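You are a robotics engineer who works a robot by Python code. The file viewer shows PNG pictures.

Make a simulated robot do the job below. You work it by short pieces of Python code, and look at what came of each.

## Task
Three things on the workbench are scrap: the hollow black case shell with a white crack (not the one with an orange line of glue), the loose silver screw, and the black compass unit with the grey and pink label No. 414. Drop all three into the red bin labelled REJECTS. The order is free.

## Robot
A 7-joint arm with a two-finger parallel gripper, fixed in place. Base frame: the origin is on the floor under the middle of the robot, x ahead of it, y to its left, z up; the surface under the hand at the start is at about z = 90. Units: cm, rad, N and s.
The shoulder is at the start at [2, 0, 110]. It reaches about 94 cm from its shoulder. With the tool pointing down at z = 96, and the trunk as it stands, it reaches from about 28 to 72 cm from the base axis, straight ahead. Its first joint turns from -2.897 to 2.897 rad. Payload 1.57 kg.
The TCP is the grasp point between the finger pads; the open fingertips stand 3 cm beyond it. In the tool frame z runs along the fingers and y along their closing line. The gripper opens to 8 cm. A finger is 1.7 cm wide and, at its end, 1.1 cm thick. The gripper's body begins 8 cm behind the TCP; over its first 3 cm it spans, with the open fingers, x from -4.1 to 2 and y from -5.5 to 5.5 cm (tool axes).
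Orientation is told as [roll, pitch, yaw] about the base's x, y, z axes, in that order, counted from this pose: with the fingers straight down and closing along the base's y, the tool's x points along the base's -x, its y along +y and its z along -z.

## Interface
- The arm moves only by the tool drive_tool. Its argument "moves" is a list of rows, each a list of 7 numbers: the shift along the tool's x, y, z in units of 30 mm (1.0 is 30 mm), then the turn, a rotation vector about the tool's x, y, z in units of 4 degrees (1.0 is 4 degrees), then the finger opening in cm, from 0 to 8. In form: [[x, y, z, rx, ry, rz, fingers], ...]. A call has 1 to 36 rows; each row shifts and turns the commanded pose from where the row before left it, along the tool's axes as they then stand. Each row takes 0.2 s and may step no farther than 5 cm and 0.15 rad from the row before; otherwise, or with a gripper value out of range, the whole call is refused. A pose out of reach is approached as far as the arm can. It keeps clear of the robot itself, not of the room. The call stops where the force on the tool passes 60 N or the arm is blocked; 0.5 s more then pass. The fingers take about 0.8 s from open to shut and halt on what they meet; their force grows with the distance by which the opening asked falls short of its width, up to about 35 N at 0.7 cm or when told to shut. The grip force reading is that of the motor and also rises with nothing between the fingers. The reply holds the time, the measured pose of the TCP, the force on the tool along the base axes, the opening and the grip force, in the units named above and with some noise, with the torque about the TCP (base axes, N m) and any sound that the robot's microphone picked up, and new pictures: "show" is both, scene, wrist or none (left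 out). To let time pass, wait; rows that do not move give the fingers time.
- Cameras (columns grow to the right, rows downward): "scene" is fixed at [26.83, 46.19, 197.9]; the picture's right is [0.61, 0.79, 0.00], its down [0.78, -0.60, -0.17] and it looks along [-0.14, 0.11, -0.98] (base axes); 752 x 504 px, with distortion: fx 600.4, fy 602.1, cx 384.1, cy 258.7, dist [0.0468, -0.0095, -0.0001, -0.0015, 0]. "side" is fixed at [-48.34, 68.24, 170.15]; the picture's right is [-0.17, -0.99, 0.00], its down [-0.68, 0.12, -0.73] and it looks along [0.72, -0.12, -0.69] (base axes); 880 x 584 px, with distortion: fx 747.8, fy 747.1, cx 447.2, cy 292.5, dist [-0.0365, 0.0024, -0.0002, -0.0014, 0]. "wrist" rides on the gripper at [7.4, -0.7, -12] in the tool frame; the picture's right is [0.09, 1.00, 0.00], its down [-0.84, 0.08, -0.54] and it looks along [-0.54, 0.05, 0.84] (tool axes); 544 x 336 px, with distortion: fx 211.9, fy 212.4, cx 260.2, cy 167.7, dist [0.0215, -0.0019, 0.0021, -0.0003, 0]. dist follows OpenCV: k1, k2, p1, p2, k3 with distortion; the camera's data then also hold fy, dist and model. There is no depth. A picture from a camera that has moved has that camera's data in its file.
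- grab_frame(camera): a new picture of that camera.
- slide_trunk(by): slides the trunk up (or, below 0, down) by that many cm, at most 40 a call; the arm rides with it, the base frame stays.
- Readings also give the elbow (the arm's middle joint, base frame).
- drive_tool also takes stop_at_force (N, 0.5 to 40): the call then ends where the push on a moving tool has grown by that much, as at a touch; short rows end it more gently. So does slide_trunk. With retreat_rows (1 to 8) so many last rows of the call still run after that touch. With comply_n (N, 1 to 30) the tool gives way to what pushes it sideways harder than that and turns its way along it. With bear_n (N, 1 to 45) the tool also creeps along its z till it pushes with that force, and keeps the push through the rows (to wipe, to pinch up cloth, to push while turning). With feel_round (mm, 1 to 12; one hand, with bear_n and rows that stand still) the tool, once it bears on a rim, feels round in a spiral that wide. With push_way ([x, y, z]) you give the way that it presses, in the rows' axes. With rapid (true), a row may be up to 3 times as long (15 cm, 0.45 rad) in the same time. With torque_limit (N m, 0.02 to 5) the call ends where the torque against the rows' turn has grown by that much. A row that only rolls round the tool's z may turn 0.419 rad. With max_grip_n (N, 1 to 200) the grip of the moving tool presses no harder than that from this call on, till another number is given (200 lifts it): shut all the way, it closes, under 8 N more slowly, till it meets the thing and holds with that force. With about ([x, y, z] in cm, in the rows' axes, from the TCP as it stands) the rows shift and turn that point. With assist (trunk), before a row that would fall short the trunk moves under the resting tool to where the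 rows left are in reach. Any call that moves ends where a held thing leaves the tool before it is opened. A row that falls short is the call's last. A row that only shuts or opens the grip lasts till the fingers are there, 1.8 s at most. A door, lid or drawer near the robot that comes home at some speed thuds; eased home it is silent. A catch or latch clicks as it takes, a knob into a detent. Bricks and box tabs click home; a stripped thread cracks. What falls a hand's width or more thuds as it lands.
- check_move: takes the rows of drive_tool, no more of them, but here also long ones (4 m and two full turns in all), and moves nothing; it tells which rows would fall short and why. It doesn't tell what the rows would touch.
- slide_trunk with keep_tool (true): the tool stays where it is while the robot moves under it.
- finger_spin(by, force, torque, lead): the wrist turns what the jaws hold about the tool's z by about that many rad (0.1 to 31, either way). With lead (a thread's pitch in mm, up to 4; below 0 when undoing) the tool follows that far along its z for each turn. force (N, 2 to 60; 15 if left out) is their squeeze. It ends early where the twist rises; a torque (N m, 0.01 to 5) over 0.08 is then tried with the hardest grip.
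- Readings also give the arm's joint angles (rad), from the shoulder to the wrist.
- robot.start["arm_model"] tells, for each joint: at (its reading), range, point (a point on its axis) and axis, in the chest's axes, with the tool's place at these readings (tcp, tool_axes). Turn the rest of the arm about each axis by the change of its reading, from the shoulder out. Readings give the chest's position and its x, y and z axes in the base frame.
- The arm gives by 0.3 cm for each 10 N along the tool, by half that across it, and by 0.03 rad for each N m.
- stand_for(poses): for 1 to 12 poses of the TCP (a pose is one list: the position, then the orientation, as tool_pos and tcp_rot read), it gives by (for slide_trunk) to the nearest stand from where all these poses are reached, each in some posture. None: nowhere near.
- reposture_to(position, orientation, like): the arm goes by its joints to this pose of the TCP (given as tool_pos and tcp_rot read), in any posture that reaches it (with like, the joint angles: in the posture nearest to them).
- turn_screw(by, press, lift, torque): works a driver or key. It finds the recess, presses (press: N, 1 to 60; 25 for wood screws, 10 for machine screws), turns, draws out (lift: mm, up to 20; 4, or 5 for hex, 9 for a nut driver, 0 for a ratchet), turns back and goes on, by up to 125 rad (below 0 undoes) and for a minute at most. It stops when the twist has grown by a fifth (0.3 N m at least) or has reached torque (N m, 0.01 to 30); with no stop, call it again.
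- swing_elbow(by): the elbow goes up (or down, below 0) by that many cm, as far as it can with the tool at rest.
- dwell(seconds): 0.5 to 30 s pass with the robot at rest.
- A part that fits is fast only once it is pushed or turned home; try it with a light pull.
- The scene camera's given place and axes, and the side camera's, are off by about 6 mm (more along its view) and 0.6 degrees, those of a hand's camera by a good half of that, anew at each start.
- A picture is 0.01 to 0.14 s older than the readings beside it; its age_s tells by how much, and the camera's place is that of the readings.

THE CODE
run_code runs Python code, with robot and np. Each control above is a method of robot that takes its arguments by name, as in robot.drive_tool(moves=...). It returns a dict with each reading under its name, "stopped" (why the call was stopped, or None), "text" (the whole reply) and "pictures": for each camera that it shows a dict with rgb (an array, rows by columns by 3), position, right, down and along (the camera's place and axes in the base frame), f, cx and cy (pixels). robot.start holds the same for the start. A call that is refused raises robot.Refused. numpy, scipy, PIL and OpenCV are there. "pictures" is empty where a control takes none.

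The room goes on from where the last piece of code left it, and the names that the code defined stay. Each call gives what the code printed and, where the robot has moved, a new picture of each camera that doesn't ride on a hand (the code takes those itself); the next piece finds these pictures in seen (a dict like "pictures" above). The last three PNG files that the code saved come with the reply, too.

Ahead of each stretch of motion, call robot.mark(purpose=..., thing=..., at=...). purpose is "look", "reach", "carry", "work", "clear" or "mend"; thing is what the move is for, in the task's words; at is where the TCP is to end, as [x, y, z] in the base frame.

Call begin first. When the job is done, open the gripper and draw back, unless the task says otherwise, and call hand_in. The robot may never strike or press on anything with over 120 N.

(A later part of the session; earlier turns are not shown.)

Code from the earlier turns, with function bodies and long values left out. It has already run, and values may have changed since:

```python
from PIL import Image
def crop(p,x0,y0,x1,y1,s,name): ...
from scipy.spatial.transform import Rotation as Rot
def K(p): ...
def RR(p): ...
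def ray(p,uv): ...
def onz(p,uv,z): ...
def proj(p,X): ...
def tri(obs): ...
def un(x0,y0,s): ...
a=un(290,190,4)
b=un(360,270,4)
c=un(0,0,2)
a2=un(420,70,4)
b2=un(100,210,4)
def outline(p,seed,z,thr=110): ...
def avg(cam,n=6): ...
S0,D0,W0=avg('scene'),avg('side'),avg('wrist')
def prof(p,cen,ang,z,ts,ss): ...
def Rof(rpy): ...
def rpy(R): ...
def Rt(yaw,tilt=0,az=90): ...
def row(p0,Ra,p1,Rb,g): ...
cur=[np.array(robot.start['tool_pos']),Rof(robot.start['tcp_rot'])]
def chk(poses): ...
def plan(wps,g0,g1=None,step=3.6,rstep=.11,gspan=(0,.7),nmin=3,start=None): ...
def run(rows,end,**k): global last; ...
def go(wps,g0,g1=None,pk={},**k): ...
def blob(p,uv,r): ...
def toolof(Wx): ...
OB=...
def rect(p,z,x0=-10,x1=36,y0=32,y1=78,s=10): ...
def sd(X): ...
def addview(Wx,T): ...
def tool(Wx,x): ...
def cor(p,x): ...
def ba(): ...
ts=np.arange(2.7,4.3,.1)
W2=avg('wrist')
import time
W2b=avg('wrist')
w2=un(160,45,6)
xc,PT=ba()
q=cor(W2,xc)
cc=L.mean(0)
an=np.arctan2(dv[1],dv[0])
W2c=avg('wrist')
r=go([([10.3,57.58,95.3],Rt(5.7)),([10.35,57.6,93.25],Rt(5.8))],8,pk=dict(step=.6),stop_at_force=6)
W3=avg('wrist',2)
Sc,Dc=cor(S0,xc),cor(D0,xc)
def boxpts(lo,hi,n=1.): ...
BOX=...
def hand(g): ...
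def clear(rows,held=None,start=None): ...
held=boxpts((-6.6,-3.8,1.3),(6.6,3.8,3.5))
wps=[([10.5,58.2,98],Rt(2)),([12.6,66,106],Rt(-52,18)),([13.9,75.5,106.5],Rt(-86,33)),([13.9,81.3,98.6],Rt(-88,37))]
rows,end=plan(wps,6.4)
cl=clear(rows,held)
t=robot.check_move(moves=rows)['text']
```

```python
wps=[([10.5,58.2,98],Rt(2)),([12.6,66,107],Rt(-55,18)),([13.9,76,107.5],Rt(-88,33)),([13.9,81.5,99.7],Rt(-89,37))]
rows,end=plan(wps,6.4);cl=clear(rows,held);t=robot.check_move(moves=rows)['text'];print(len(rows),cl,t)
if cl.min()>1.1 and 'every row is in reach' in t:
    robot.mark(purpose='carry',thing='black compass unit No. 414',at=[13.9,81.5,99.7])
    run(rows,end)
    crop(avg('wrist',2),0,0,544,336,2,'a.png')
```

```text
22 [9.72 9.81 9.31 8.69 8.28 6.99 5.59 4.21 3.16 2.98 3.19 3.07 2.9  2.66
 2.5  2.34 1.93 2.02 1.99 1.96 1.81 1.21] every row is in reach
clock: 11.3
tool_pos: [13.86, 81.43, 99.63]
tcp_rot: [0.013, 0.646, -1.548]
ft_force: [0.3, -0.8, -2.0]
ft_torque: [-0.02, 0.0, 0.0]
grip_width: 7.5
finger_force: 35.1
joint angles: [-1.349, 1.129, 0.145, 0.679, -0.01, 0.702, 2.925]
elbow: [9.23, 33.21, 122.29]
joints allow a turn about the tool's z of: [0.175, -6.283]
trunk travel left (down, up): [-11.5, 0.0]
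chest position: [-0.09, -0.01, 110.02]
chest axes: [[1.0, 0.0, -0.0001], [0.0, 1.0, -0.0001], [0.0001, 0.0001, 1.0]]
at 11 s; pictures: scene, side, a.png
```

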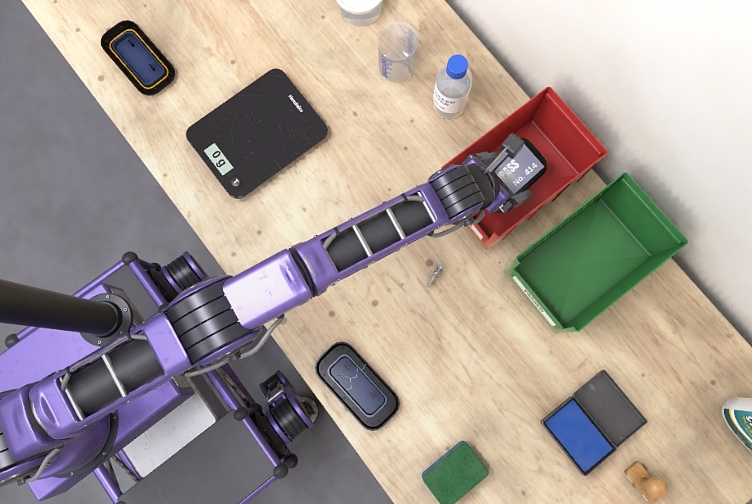

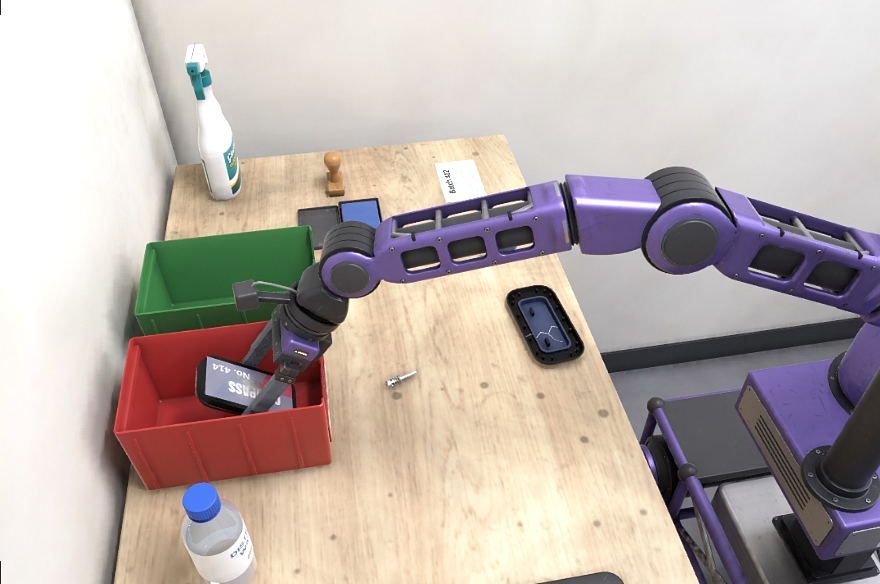

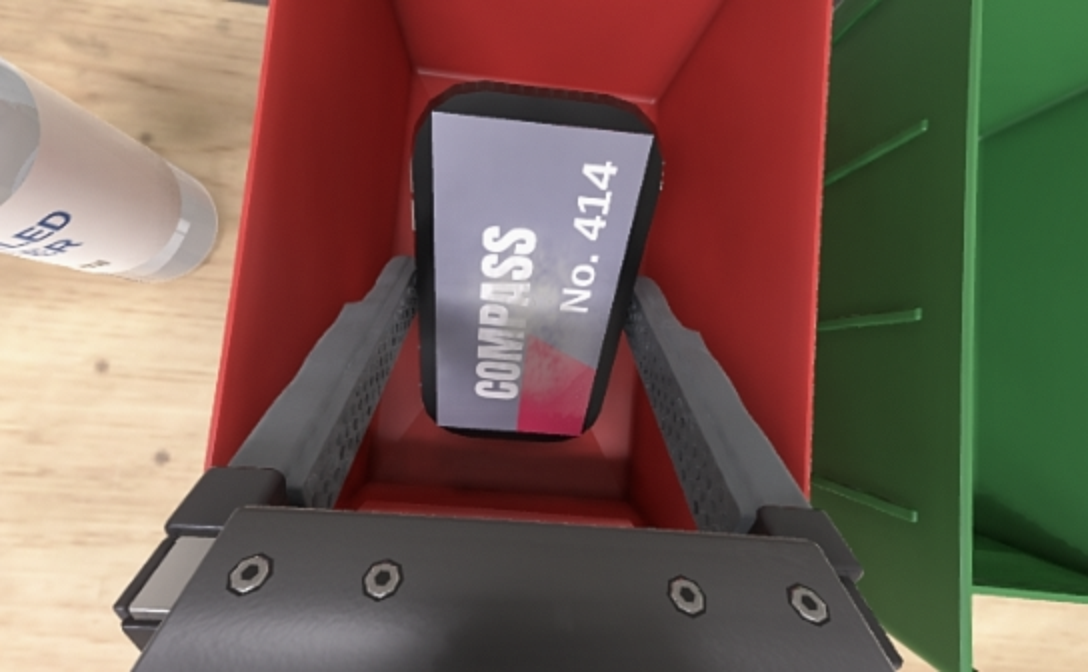

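```python
S4,D4=avg('scene'),avg('side');S4['k']=0;D4['k']=1
robot.mark(purpose='clear',thing='black compass unit No. 414',at=[13.9,81.5,99.7])
r=run([[0,0,0,0,0,0,8],[0,0,0,0,0,0,8]],list(cur))
wps=[([14.2,75,104.5],Rt(-86,27)),([17.6,66.5,102.5],Rt(-74,7)),([18.7,64.15,96.5],Rt(-69.4))]
rows,end=plan(wps,8,3,gspan=(.15,.7));cl=clear(rows);t=robot.check_move(moves=rows)['text'];print(len(rows),cl,t)
if cl.min()>.9 and 'every row is in reach' in t and r['grip_width']>7.9:
    robot.mark(purpose='reach',thing='loose silver screw',at=[18.7,64.15,93.1])
    run(rows,end)
    time.sleep(.3)
    W5=avg('wrist');D5=avg('side');T5=(np.array(last['tool_pos']),Rof(last['tcp_rot']))
    crop(W5,0,0,544,336,2,'a.png');crop(W5,210,70,310,170,10,'b.png')
```

```text
clock: 11.8
tool_pos: [13.75, 81.46, 99.82]
tcp_rot: [0.013, 0.646, -1.548]
ft_force: [0.4, -0.8, -0.2]
mean force: [0.35, -0.07, -0.76]
ft_torque: [0.01, 0.01, 0.03]
grip_width: 8.02
finger_force: 0.1
joint angles: [-1.351, 1.133, 0.143, 0.67, -0.01, 0.707, 2.927]
elbow: [8.87, 33.25, 122.17]
joints allow a turn about the tool's z of: [0.175, -6.283]
trunk travel left (down, up): [-11.5, 0.0]
chest position: [-0.09, -0.02, 110.02]
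chest axes: [[1.0, 0.0, 0.0], [0.0, 1.0, 0.0], [0.0, 0.0, 1.0]]
10 [1.17 1.09 1.39 0.64 0.55 1.26 3.25 4.95 5.86 5.42] every row is in reach
at 12 s; pictures: scene, side
```

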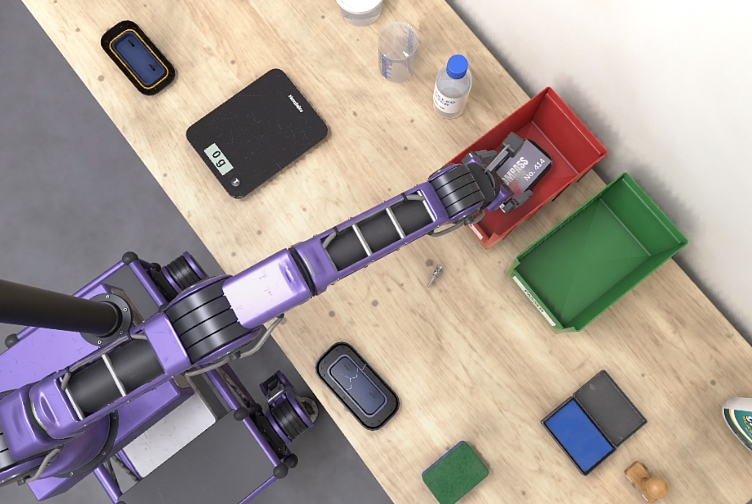

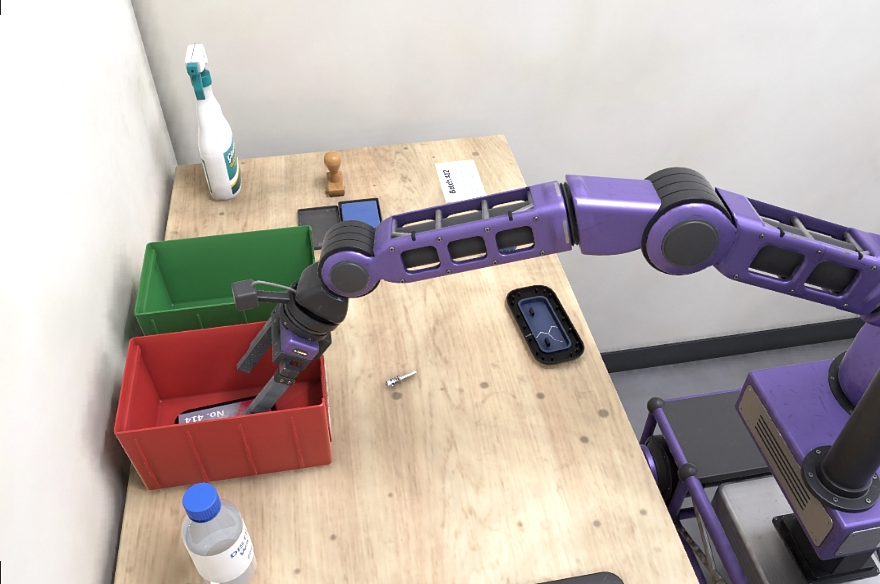

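```python
wps=[([13.95,75,106],Rt(-88,28)),([17.0,66.5,103],Rt(-75,7)),([18.7,64.15,96.5],Rt(-69.4))]
rows,end=plan(wps,8,3,gspan=(0,.45));cl=clear(rows);t=robot.check_move(moves=rows)['text'];print(len(rows),cl,t, clear([r_[:6]+[8] for r_ in rows]))
if cl.min()>.9 and 'every row is in reach' in t:
    robot.mark(purpose='reach',thing='loose silver screw',at=[18.7,64.15,93.1])
    run(rows,end)
    time.sleep(.3)
    W5=avg('wrist');D5=avg('side');T5=(np.array(last['tool_pos']),Rof(last['tcp_rot']))
    crop(W5,0,0,544,336,2,'a.png');crop(W5,210,70,310,170,10,'b.png')
```

```text
11 [1.4  1.84 2.41 2.42 2.22 1.92 2.37 3.85 5.27 5.99 5.42] every row is in reach [1.18 1.17 1.15 1.01 0.38 0.47 1.63 3.32 4.76 5.53 5.42]
clock: 14.7
tool_pos: [18.72, 64.13, 96.52]
tcp_rot: [0.004, 0.005, -1.211]
ft_force: [0.2, 0.8, 0.9]
ft_torque: [0.02, 0.0, -0.01]
grip_width: 3.11
finger_force: 0.0
joint angles: [-1.265, 0.984, 0.113, 0.916, -0.099, 1.237, 2.571]
elbow: [11.1, 30.62, 126.88]
joints allow a turn about the tool's z of: [0.524, -5.934]
trunk travel left (down, up): [-11.5, 0.0]
chest position: [-0.09, -0.03, 110.02]
chest axes: [[1.0, 0.0, 0.0], [0.0, 1.0, 0.0001], [0.0, -0.0001, 1.0]]
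at 15 s; pictures: scene, side, a.png, b.png
```

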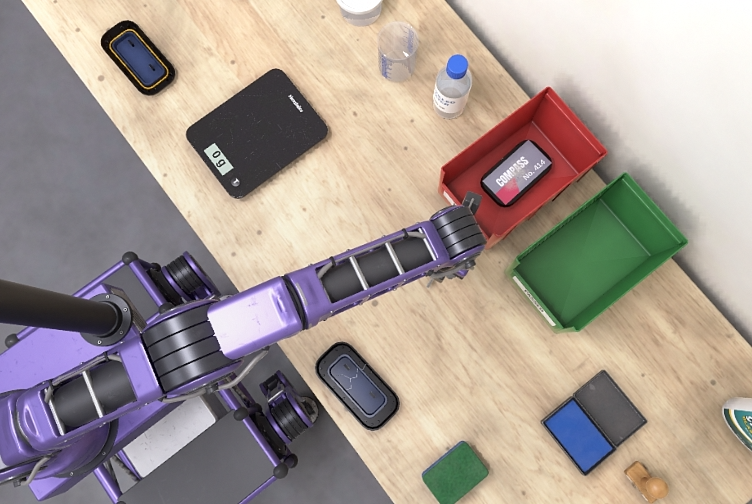

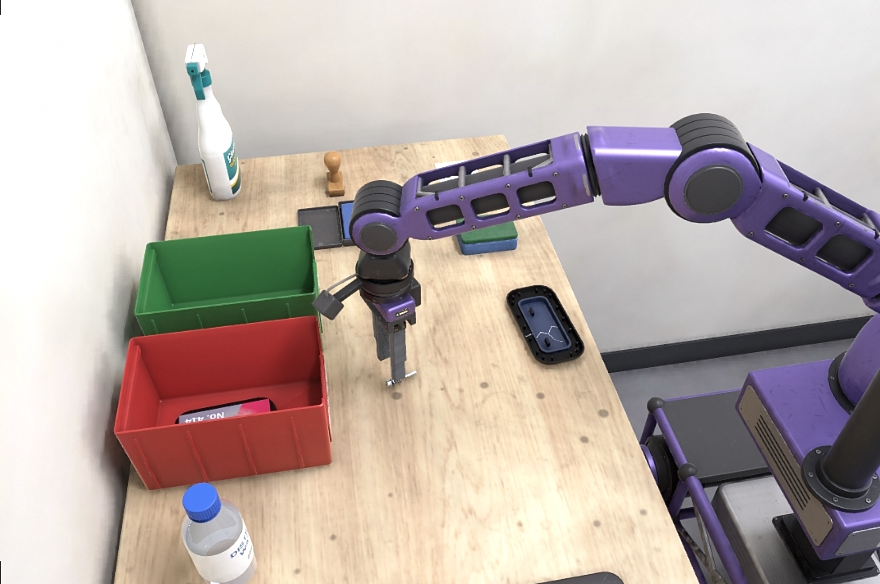

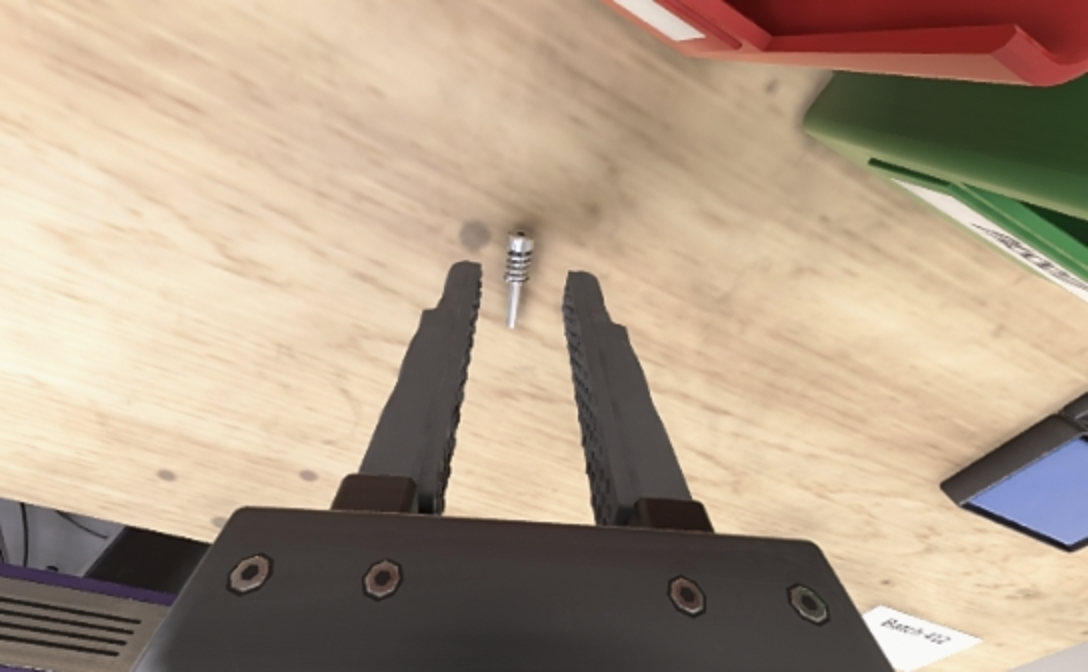

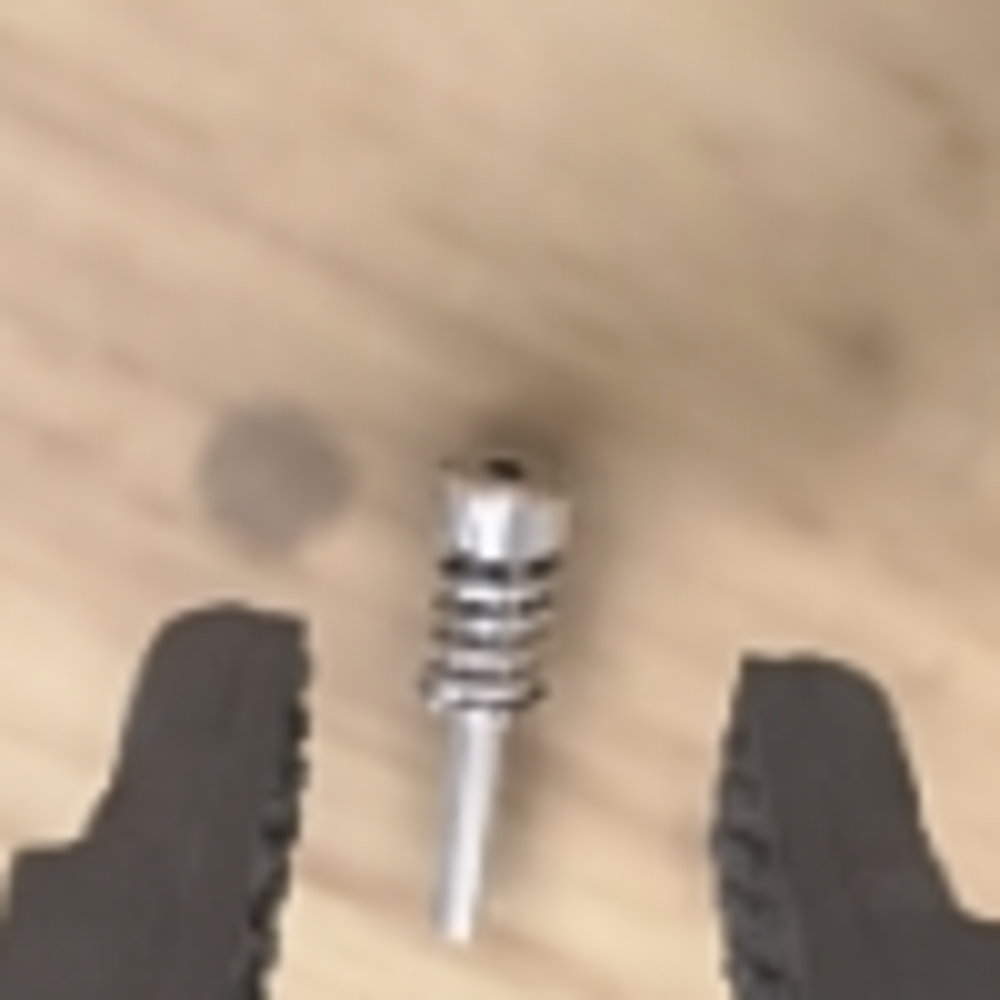

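```python
addview(W5,T5);w5=un(210,70,10)
OB['k1'][1].append((W5,w5(274,476)))
OB['k2'][1].append((W5,blob(W5,c(308,476),6)))
OB['sh']=(None,[(W5,w5(503,468)),(W2,w2(975,1021)),(S0,a(602,303)),(D0,b(104,458))])
OB['st']=(None,[(W5,w5(455,935)),(W2,w2(715,1040)),(S0,a(552,388)),(D0,b(224,408))])
x5=np.r_[xc[:22+18],np.zeros(6)]
for k in('k1','k2','k3','k4','k5'):print(k,proj(cor(W5,x5),PT[k])[0]*2)
```

```text
k1 [477.68 230.88]
k2 [390.98 414.16]
k3 [309.64 473.65]
k4 [167.16 473.63]
k5 [223.11 521.62]
at 15 s; pictures: none, as the robot has not moved
```

```python
OB['k3'][1].append(OB['k2'][1].pop());OB['k4'][1].append((W5,blob(W5,c(166,475),6)))
xc,PT=ba();h,tp=PT['sh'],PT['st'];u=(tp-h)/np.linalg.norm(tp-h);gp=h+u*1.1;yaw=np.degrees(np.arctan2(u[1],u[0]));print(h,tp,gp,yaw,tool(W5,xc)[0])
```

```text
rms 0.6307381543167695 max 2.1165835181066086
[[-0.29 -0.17  1.7  -0.23  0.03 -0.15]
 [-0.08 -0.58  0.26  0.23 -0.12 -0.05]
 [-0.01 -0.18  0.84  0.37  0.25  0.25]] [89.87 92.    0.77  2.95]
[ 1.27  0.04  0.7   1.61 -0.19  0.32 -0.64 -1.33  2.12 -0.56 -0.97  0.83
  0.13 -0.48]
[18.16 65.11 90.62] [19.77 60.74 90.46] [18.54 64.08 90.59] -69.76009132580793 [18.7  64.25 96.51]
at 15 s; pictures: none, as the robot has not moved
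```

```python
robot.mark(purpose='reach',thing='loose silver screw',at=[18.55,64.0,93.08])
r=go([([18.55,64.0,93.08],Rt(-69.7))],3,pk=dict(step=1.),stop_at_force=4)
if not r['stopped']:
    run([[0,0,0,0,0,0,0],[0,0,0,0,0,0,0]],list(cur),max_grip_n=18)
W6=avg('wrist',3);crop(W6,190,70,330,210,7,'a.png')
```

```text
clock: 16.6
tool_pos: [18.62, 64.14, 93.08]
tcp_rot: [0.002, 0.006, -1.212]
ft_force: [-1.1, -0.7, 0.4]
ft_torque: [-0.02, 0.02, 0.01]
grip_width: 3.11
finger_force: 0.2
joint angles: [-1.251, 1.016, 0.143, 0.96, -0.133, 1.168, 2.59]
elbow: [11.5, 30.95, 126.08]
joints allow a turn about the tool's z of: [0.524, -5.934]
trunk travel left (down, up): [-11.5, 0.0]
chest position: [-0.07, -0.02, 110.0]
chest axes: [[1.0, 0.0, -0.0003], [0.0, 1.0, 0.0], [0.0003, 0.0, 1.0]]
clock: 18.0
tool_pos: [18.56, 64.1, 93.16]
tcp_rot: [0.003, 0.007, -1.217]
ft_force: [-0.5, -0.6, -0.5]
mean force: [-0.13, 0.07, 0.07]
ft_torque: [0.03, 0.0, -0.04]
grip_width: 1.12
finger_force: 16.6
joint angles: [-1.255, 1.016, 0.14, 0.958, -0.131, 1.168, 2.597]
elbow: [11.52, 31.08, 126.01]
joints allow a turn about the tool's z of: [0.524, -5.934]
trunk travel left (down, up): [-11.5, 0.0]
chest position: [-0.09, -0.02, 110.0]
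chest axes: [[1.0, 0.0, 0.0], [0.0, 1.0, 0.0], [0.0, 0.0, 1.0]]
at 18 s; pictures: scene, side, a.png
```

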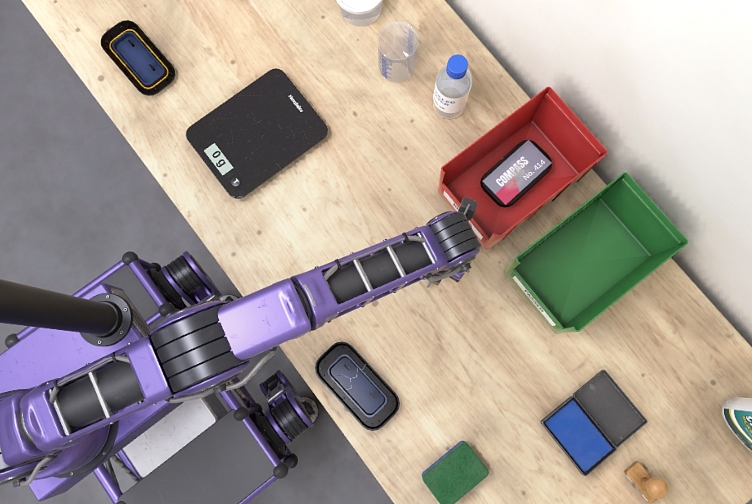

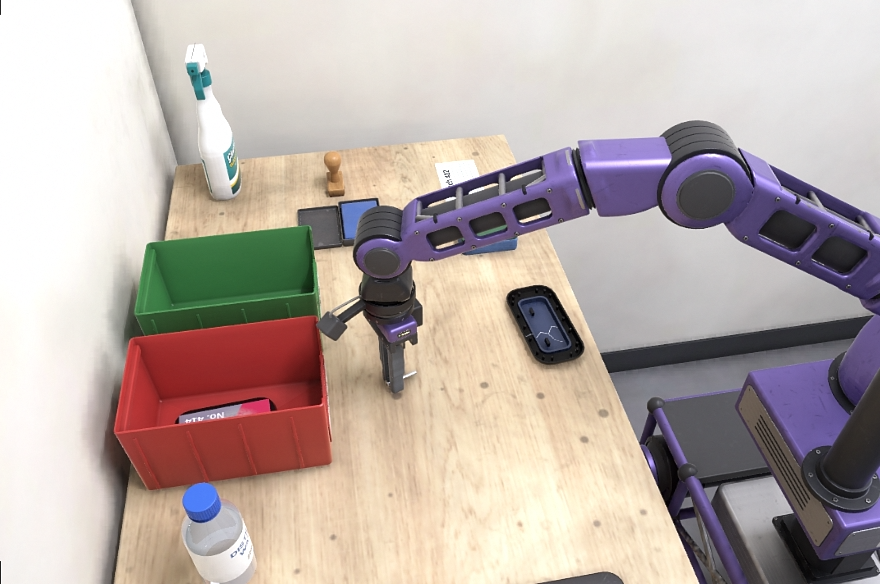

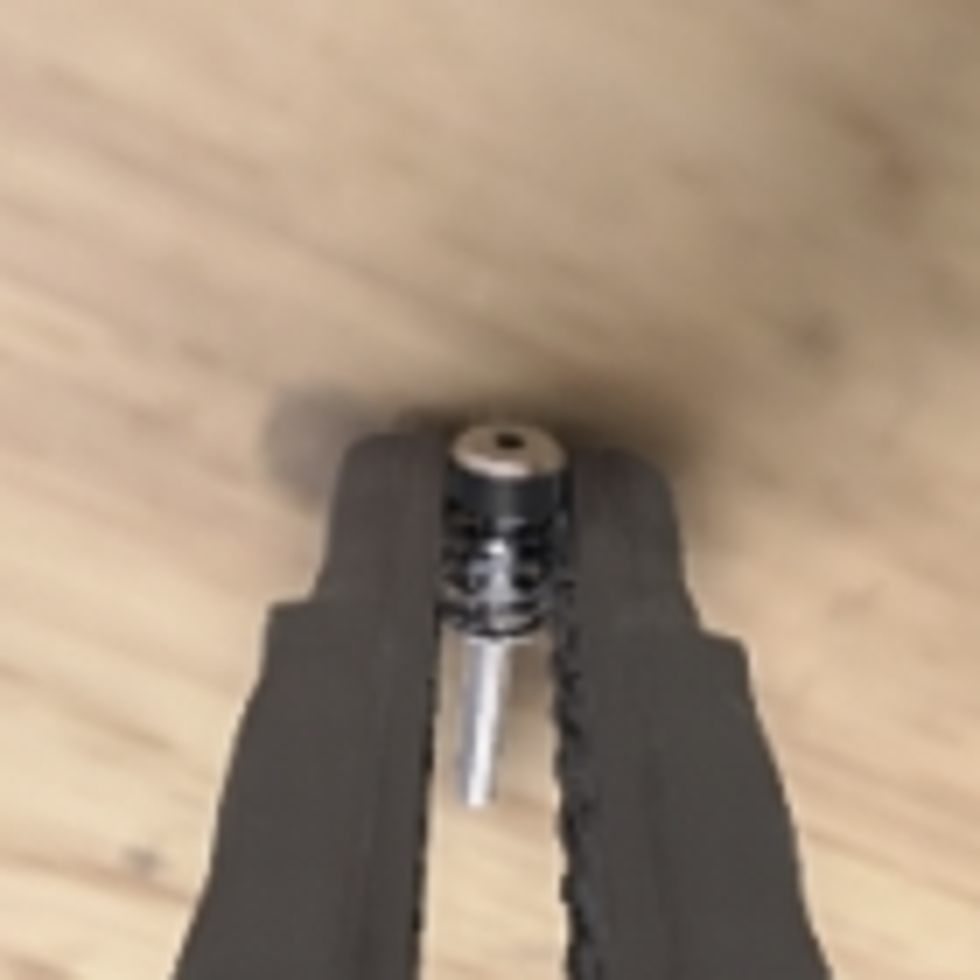

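```python
held=boxpts((-3.8,-.6,2),(1.2,.6,3.2))
wps=[([18.2,64.6,97.5],Rt(-71,2)),([15,71.5,104],Rt(-81,18)),([14,76.3,102.5],Rt(-85,26)),([13.9,77.3,97.3],Rt(-86,28))]
rows,end=plan(wps,0,step=3.2);cl=clear(rows,held);t=robot.check_move(moves=rows)['text'];print(len(rows),cl,t)
if cl.min()>.9 and 'every row is in reach' in t:
    robot.mark(purpose='carry',thing='loose silver screw',at=[13.9,77.3,97.3])
    run(rows,end)
    crop(avg('wrist',2),0,0,544,336,2,'a.png')
crop(D4,490,275,595,375,9,'b.png');crop(W3,0,175,120,295,8,'c.png')
```

```text
10 [3.57 4.72 5.95 4.24 3.13 3.2  1.65 0.88 0.87 1.13] every row is in reach
at 18 s; pictures: scene, side, b.png, c.png
```

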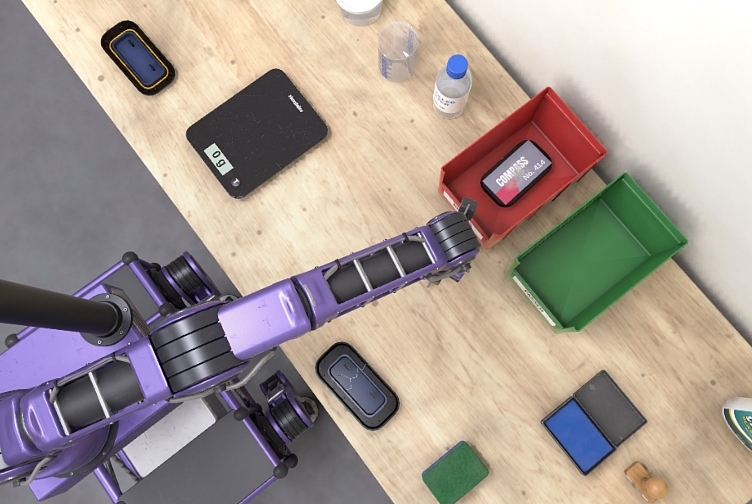

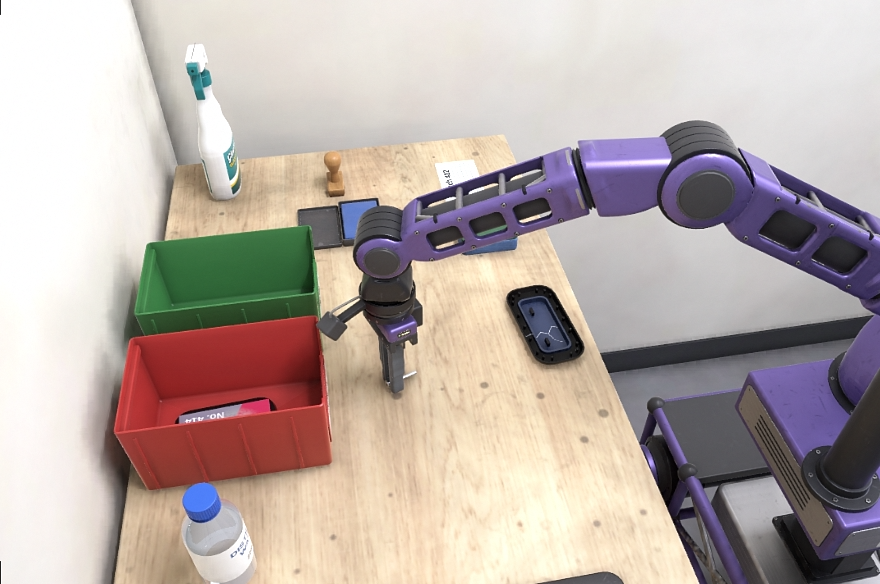

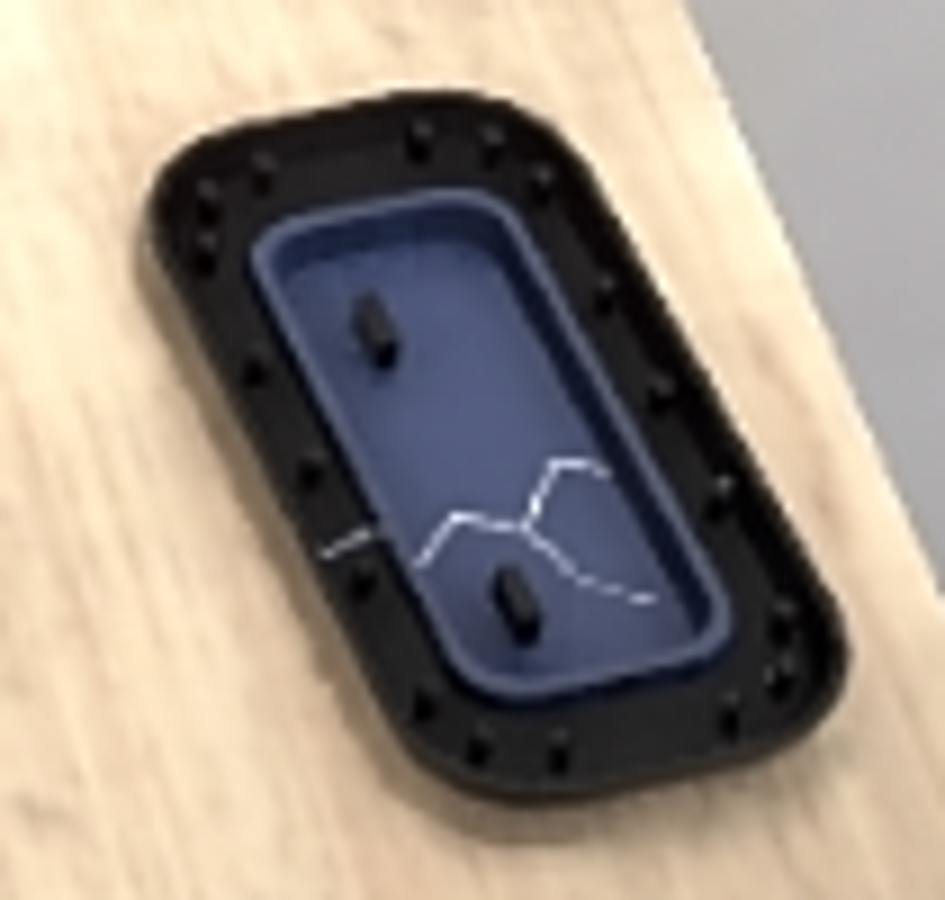

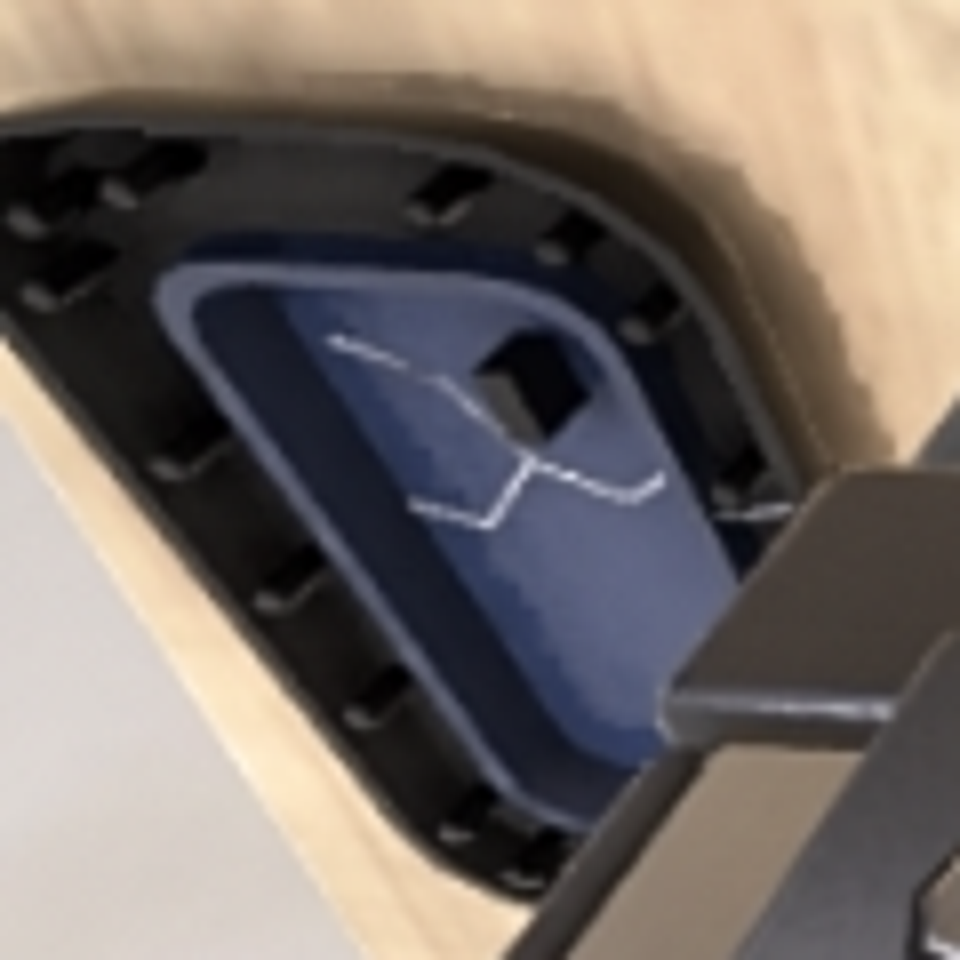

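```python
wps=[([18.2,64.6,97.5],Rt(-71,2)),([15,71.5,104],Rt(-81,18)),([14,77.3,103],Rt(-86,27)),([13.9,78.3,97.8],Rt(-87,28))]
rows,end=plan(wps,0,step=3.);cl=clear(rows,held);t=robot.check_move(moves=rows)['text'];print(len(rows),cl,t)
if cl.min()>.9 and 'every row is in reach' in t:
    robot.mark(purpose='carry',thing='loose silver screw',at=[13.9,78.3,97.8])
    run(rows,end)
    crop(avg('wrist',2),0,0,544,336,2,'a.png')
S7,D7=avg('scene'),avg('side');S7['k']=0;D7['k']=1
Sc,Dc=cor(S7,xc),cor(D7,xc);a3=un(305,330,9);b3=un(490,275,9)
print('fork',tri([(Sc,a3(411,436)),(Dc,b3(527,527))]),'rim crack',tri([(Sc,a3(546,308)),(Dc,b3(324,555))]),'tab',tri([(Sc,a3(377,335)),(Dc,b3(513,592))]))
X,rc=outline(Sc,(357,386),91.1,130);print(rc)
tt=np.arange(1.4,4.3,.1);print(tt)
for sg in(1,-1):print(prof(Sc,rc[0],np.radians(5.8),91.1,sg*tt,np.linspace(-1,2,20)).round())
Image.fromarray(np.hstack([rect(Sc,91.1,16,36,34,47,35),rect(Dc,91.1,16,36,34,47,35)])).save('b.png')
```

```text
11 [3.55 4.59 6.1  4.59 3.4  3.09 2.67 2.16 2.06 1.93 1.51] every row is in reach
clock: 20.6
tool_pos: [13.84, 78.16, 98.1]
tcp_rot: [0.036, 0.489, -1.51]
ft_force: [0.7, -0.4, -0.6]
ft_torque: [0.03, 0.0, -0.02]
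grip_width: 1.11
finger_force: 15.9
joint angles: [-1.361, 1.108, 0.108, 0.707, -0.019, 0.845, 2.913]
elbow: [8.68, 33.28, 122.62]
joints allow a turn about the tool's z of: [0.175, -6.283]
trunk travel left (down, up): [-11.5, 0.0]
chest position: [-0.09, -0.02, 110.0]
chest axes: [[1.0, 0.0, 0.0], [0.0, 1.0, 0.0], [0.0, 0.0, 1.0]]
fork (array([24.02, 40.45, 90.1 ]), array([0., 0.])) rim crack (array([23.7 , 43.98, 90.41]), array([0., 0.])) tab (array([22.14, 41.18, 90.66]), array([0.07, 0.07]))
((25.653440475463867, 40.713836669921875), (15.91404914855957, 7.831181049346924), 5.542872905731201)
[1.4 1.5 1.6 1.7 1.8 1.9 2.  2.1 2.2 2.3 2.4 2.5 2.6 2.7 2.8 2.9 3.  3.1
 3.2 3.3 3.4 3.5 3.6 3.7 3.8 3.9 4.  4.1 4.2]
[ 97.  96.  95.  95.  89.  73.  66.  91. 113.  97.  68.  59.  64.  66.
  65.  64.  64.  65.  64.  50.  25.  15.  31.  55.  82. 119. 144. 151.
 155.]
[126. 126. 129. 134. 129.  97.  52.  59. 121. 162. 147. 112.  99. 101.
 103. 103. 102. 104. 109.  99.  60.  19.  17.  53.  98. 129. 163. 189.
 198.]
at 21 s; pictures: scene, side, a.png, b.png
```

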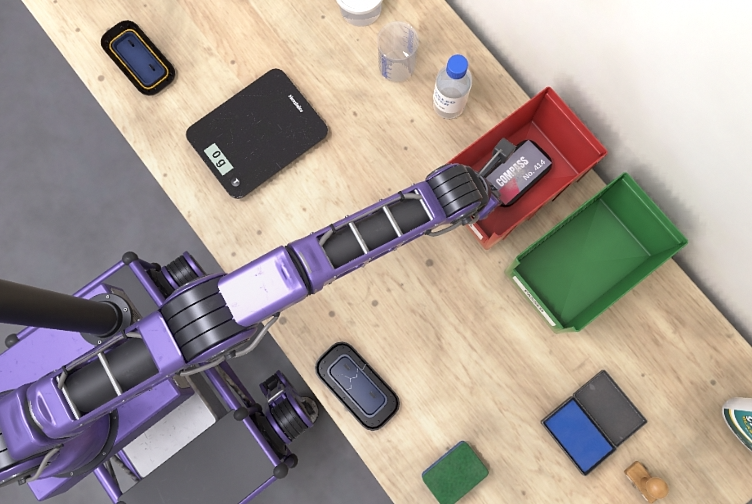

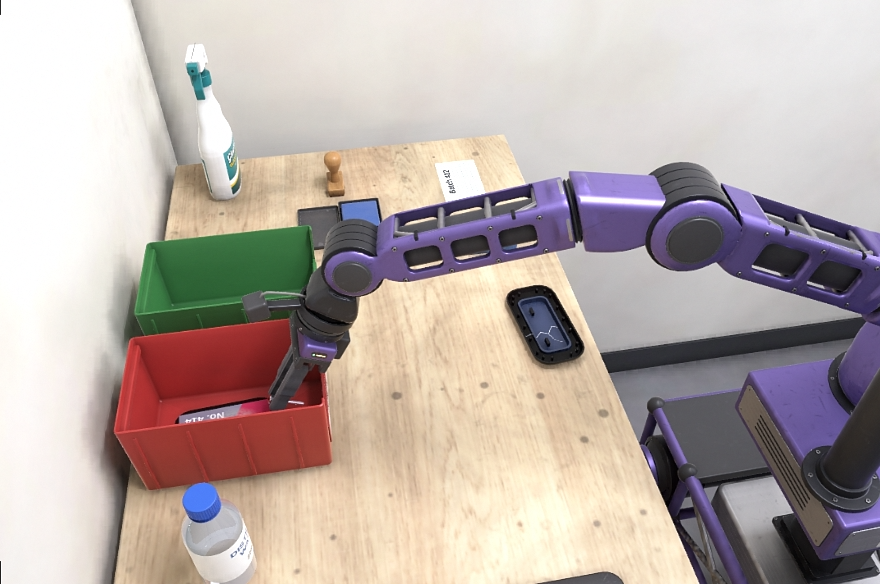

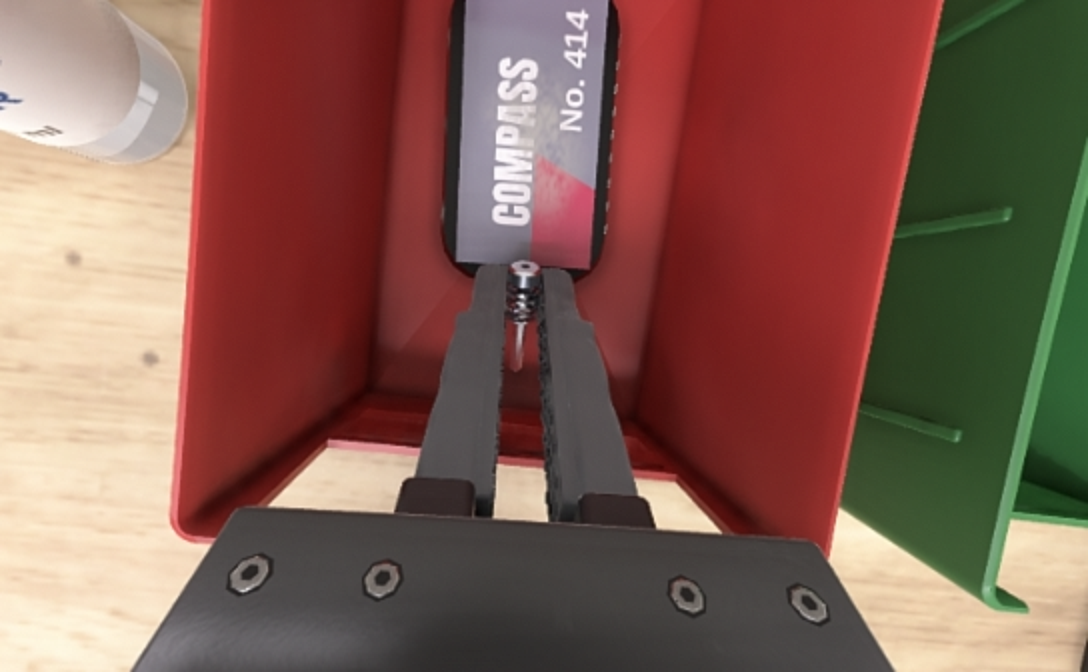

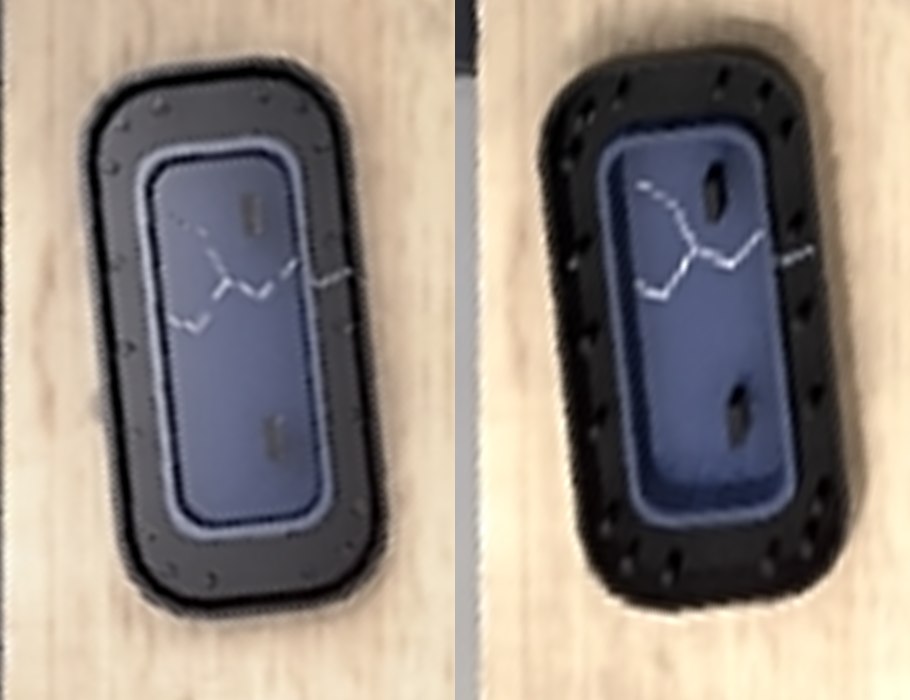

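```python
robot.mark(purpose='clear',thing='loose silver screw',at=[13.9,78.3,97.8])
r=run([[0,0,0,0,0,0,3.6],[0,0,0,0,0,0,3.6]],list(cur))
crop(avg('wrist',1),0,0,544,336,2,'c.png')
wps=[([14.1,73.5,104.5],Rt(-83,22)),([17.5,62,107],Rt(-55,10)),([24.5,42,102],Rt(-3,0)),([25.94,37.72,96.3],Rt(5.6))]
rows,end=plan(wps,3.6,step=4);cl=clear(rows);t=robot.check_move(moves=rows)['text'];print(len(rows),cl,t)
if cl.min()>.9 and 'every row is in reach' in t:
    robot.mark(purpose='reach',thing='hollow black case shell with a white crack',at=[25.94,37.72,93.2])
    run(rows,end)
    time.sleep(.5)
    W8=avg('wrist');T8=(np.array(last['tool_pos']),Rof(last['tcp_rot']))
    crop(W8,180,40,400,240,5,'a.png');crop(avg('scene'),430,80,620,260,5,'b.png')
```

```text
clock: 21.3
tool_pos: [13.84, 78.16, 98.1]
tcp_rot: [0.036, 0.489, -1.51]
ft_force: [-0.6, 0.9, 0.6]
mean force: [0.04, -0.13, -0.36]
ft_torque: [-0.01, -0.02, 0.0]
grip_width: 3.6
finger_force: 0.0
joint angles: [-1.361, 1.108, 0.108, 0.707, -0.021, 0.845, 2.913]
elbow: [8.68, 33.28, 122.62]
joints allow a turn about the tool's z of: [0.175, -6.283]
trunk travel left (down, up): [-11.5, 0.0]
chest position: [-0.09, -0.02, 110.0]
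chest axes: [[1.0, 0.0, 0.0], [0.0, 1.0, 0.0], [0.0, 0.0, 1.0]]
20 [ 2.26  2.67  2.25  2.08  2.18  3.08  4.79  6.7   8.68 10.69 12.74 14.83
 16.98 19.2  21.47 23.68 25.38 27.06 28.23 28.84] every row is in reach
clock: 25.9
tool_pos: [26.0, 37.78, 96.53]
tcp_rot: [0.001, -0.002, 0.098]
ft_force: [0.0, 0.3, -0.1]
ft_torque: [0.02, 0.01, 0.01]
grip_width: 3.6
finger_force: 0.0
joint angles: [-0.7, 0.435, 0.368, 1.96, -0.218, 0.784, 1.094]
elbow: [15.04, 12.67, 141.34]
joints allow a turn about the tool's z of: [2.793, -4.887]
trunk travel left (down, up): [-11.5, 0.0]
chest position: [-0.02, -0.08, 110.03]
chest axes: [[1.0, 0.0, 0.0], [0.0, 1.0, 0.0], [0.0, 0.0, 1.0]]
at 26 s; pictures: scene, side, c.png, a.png, b.png
```

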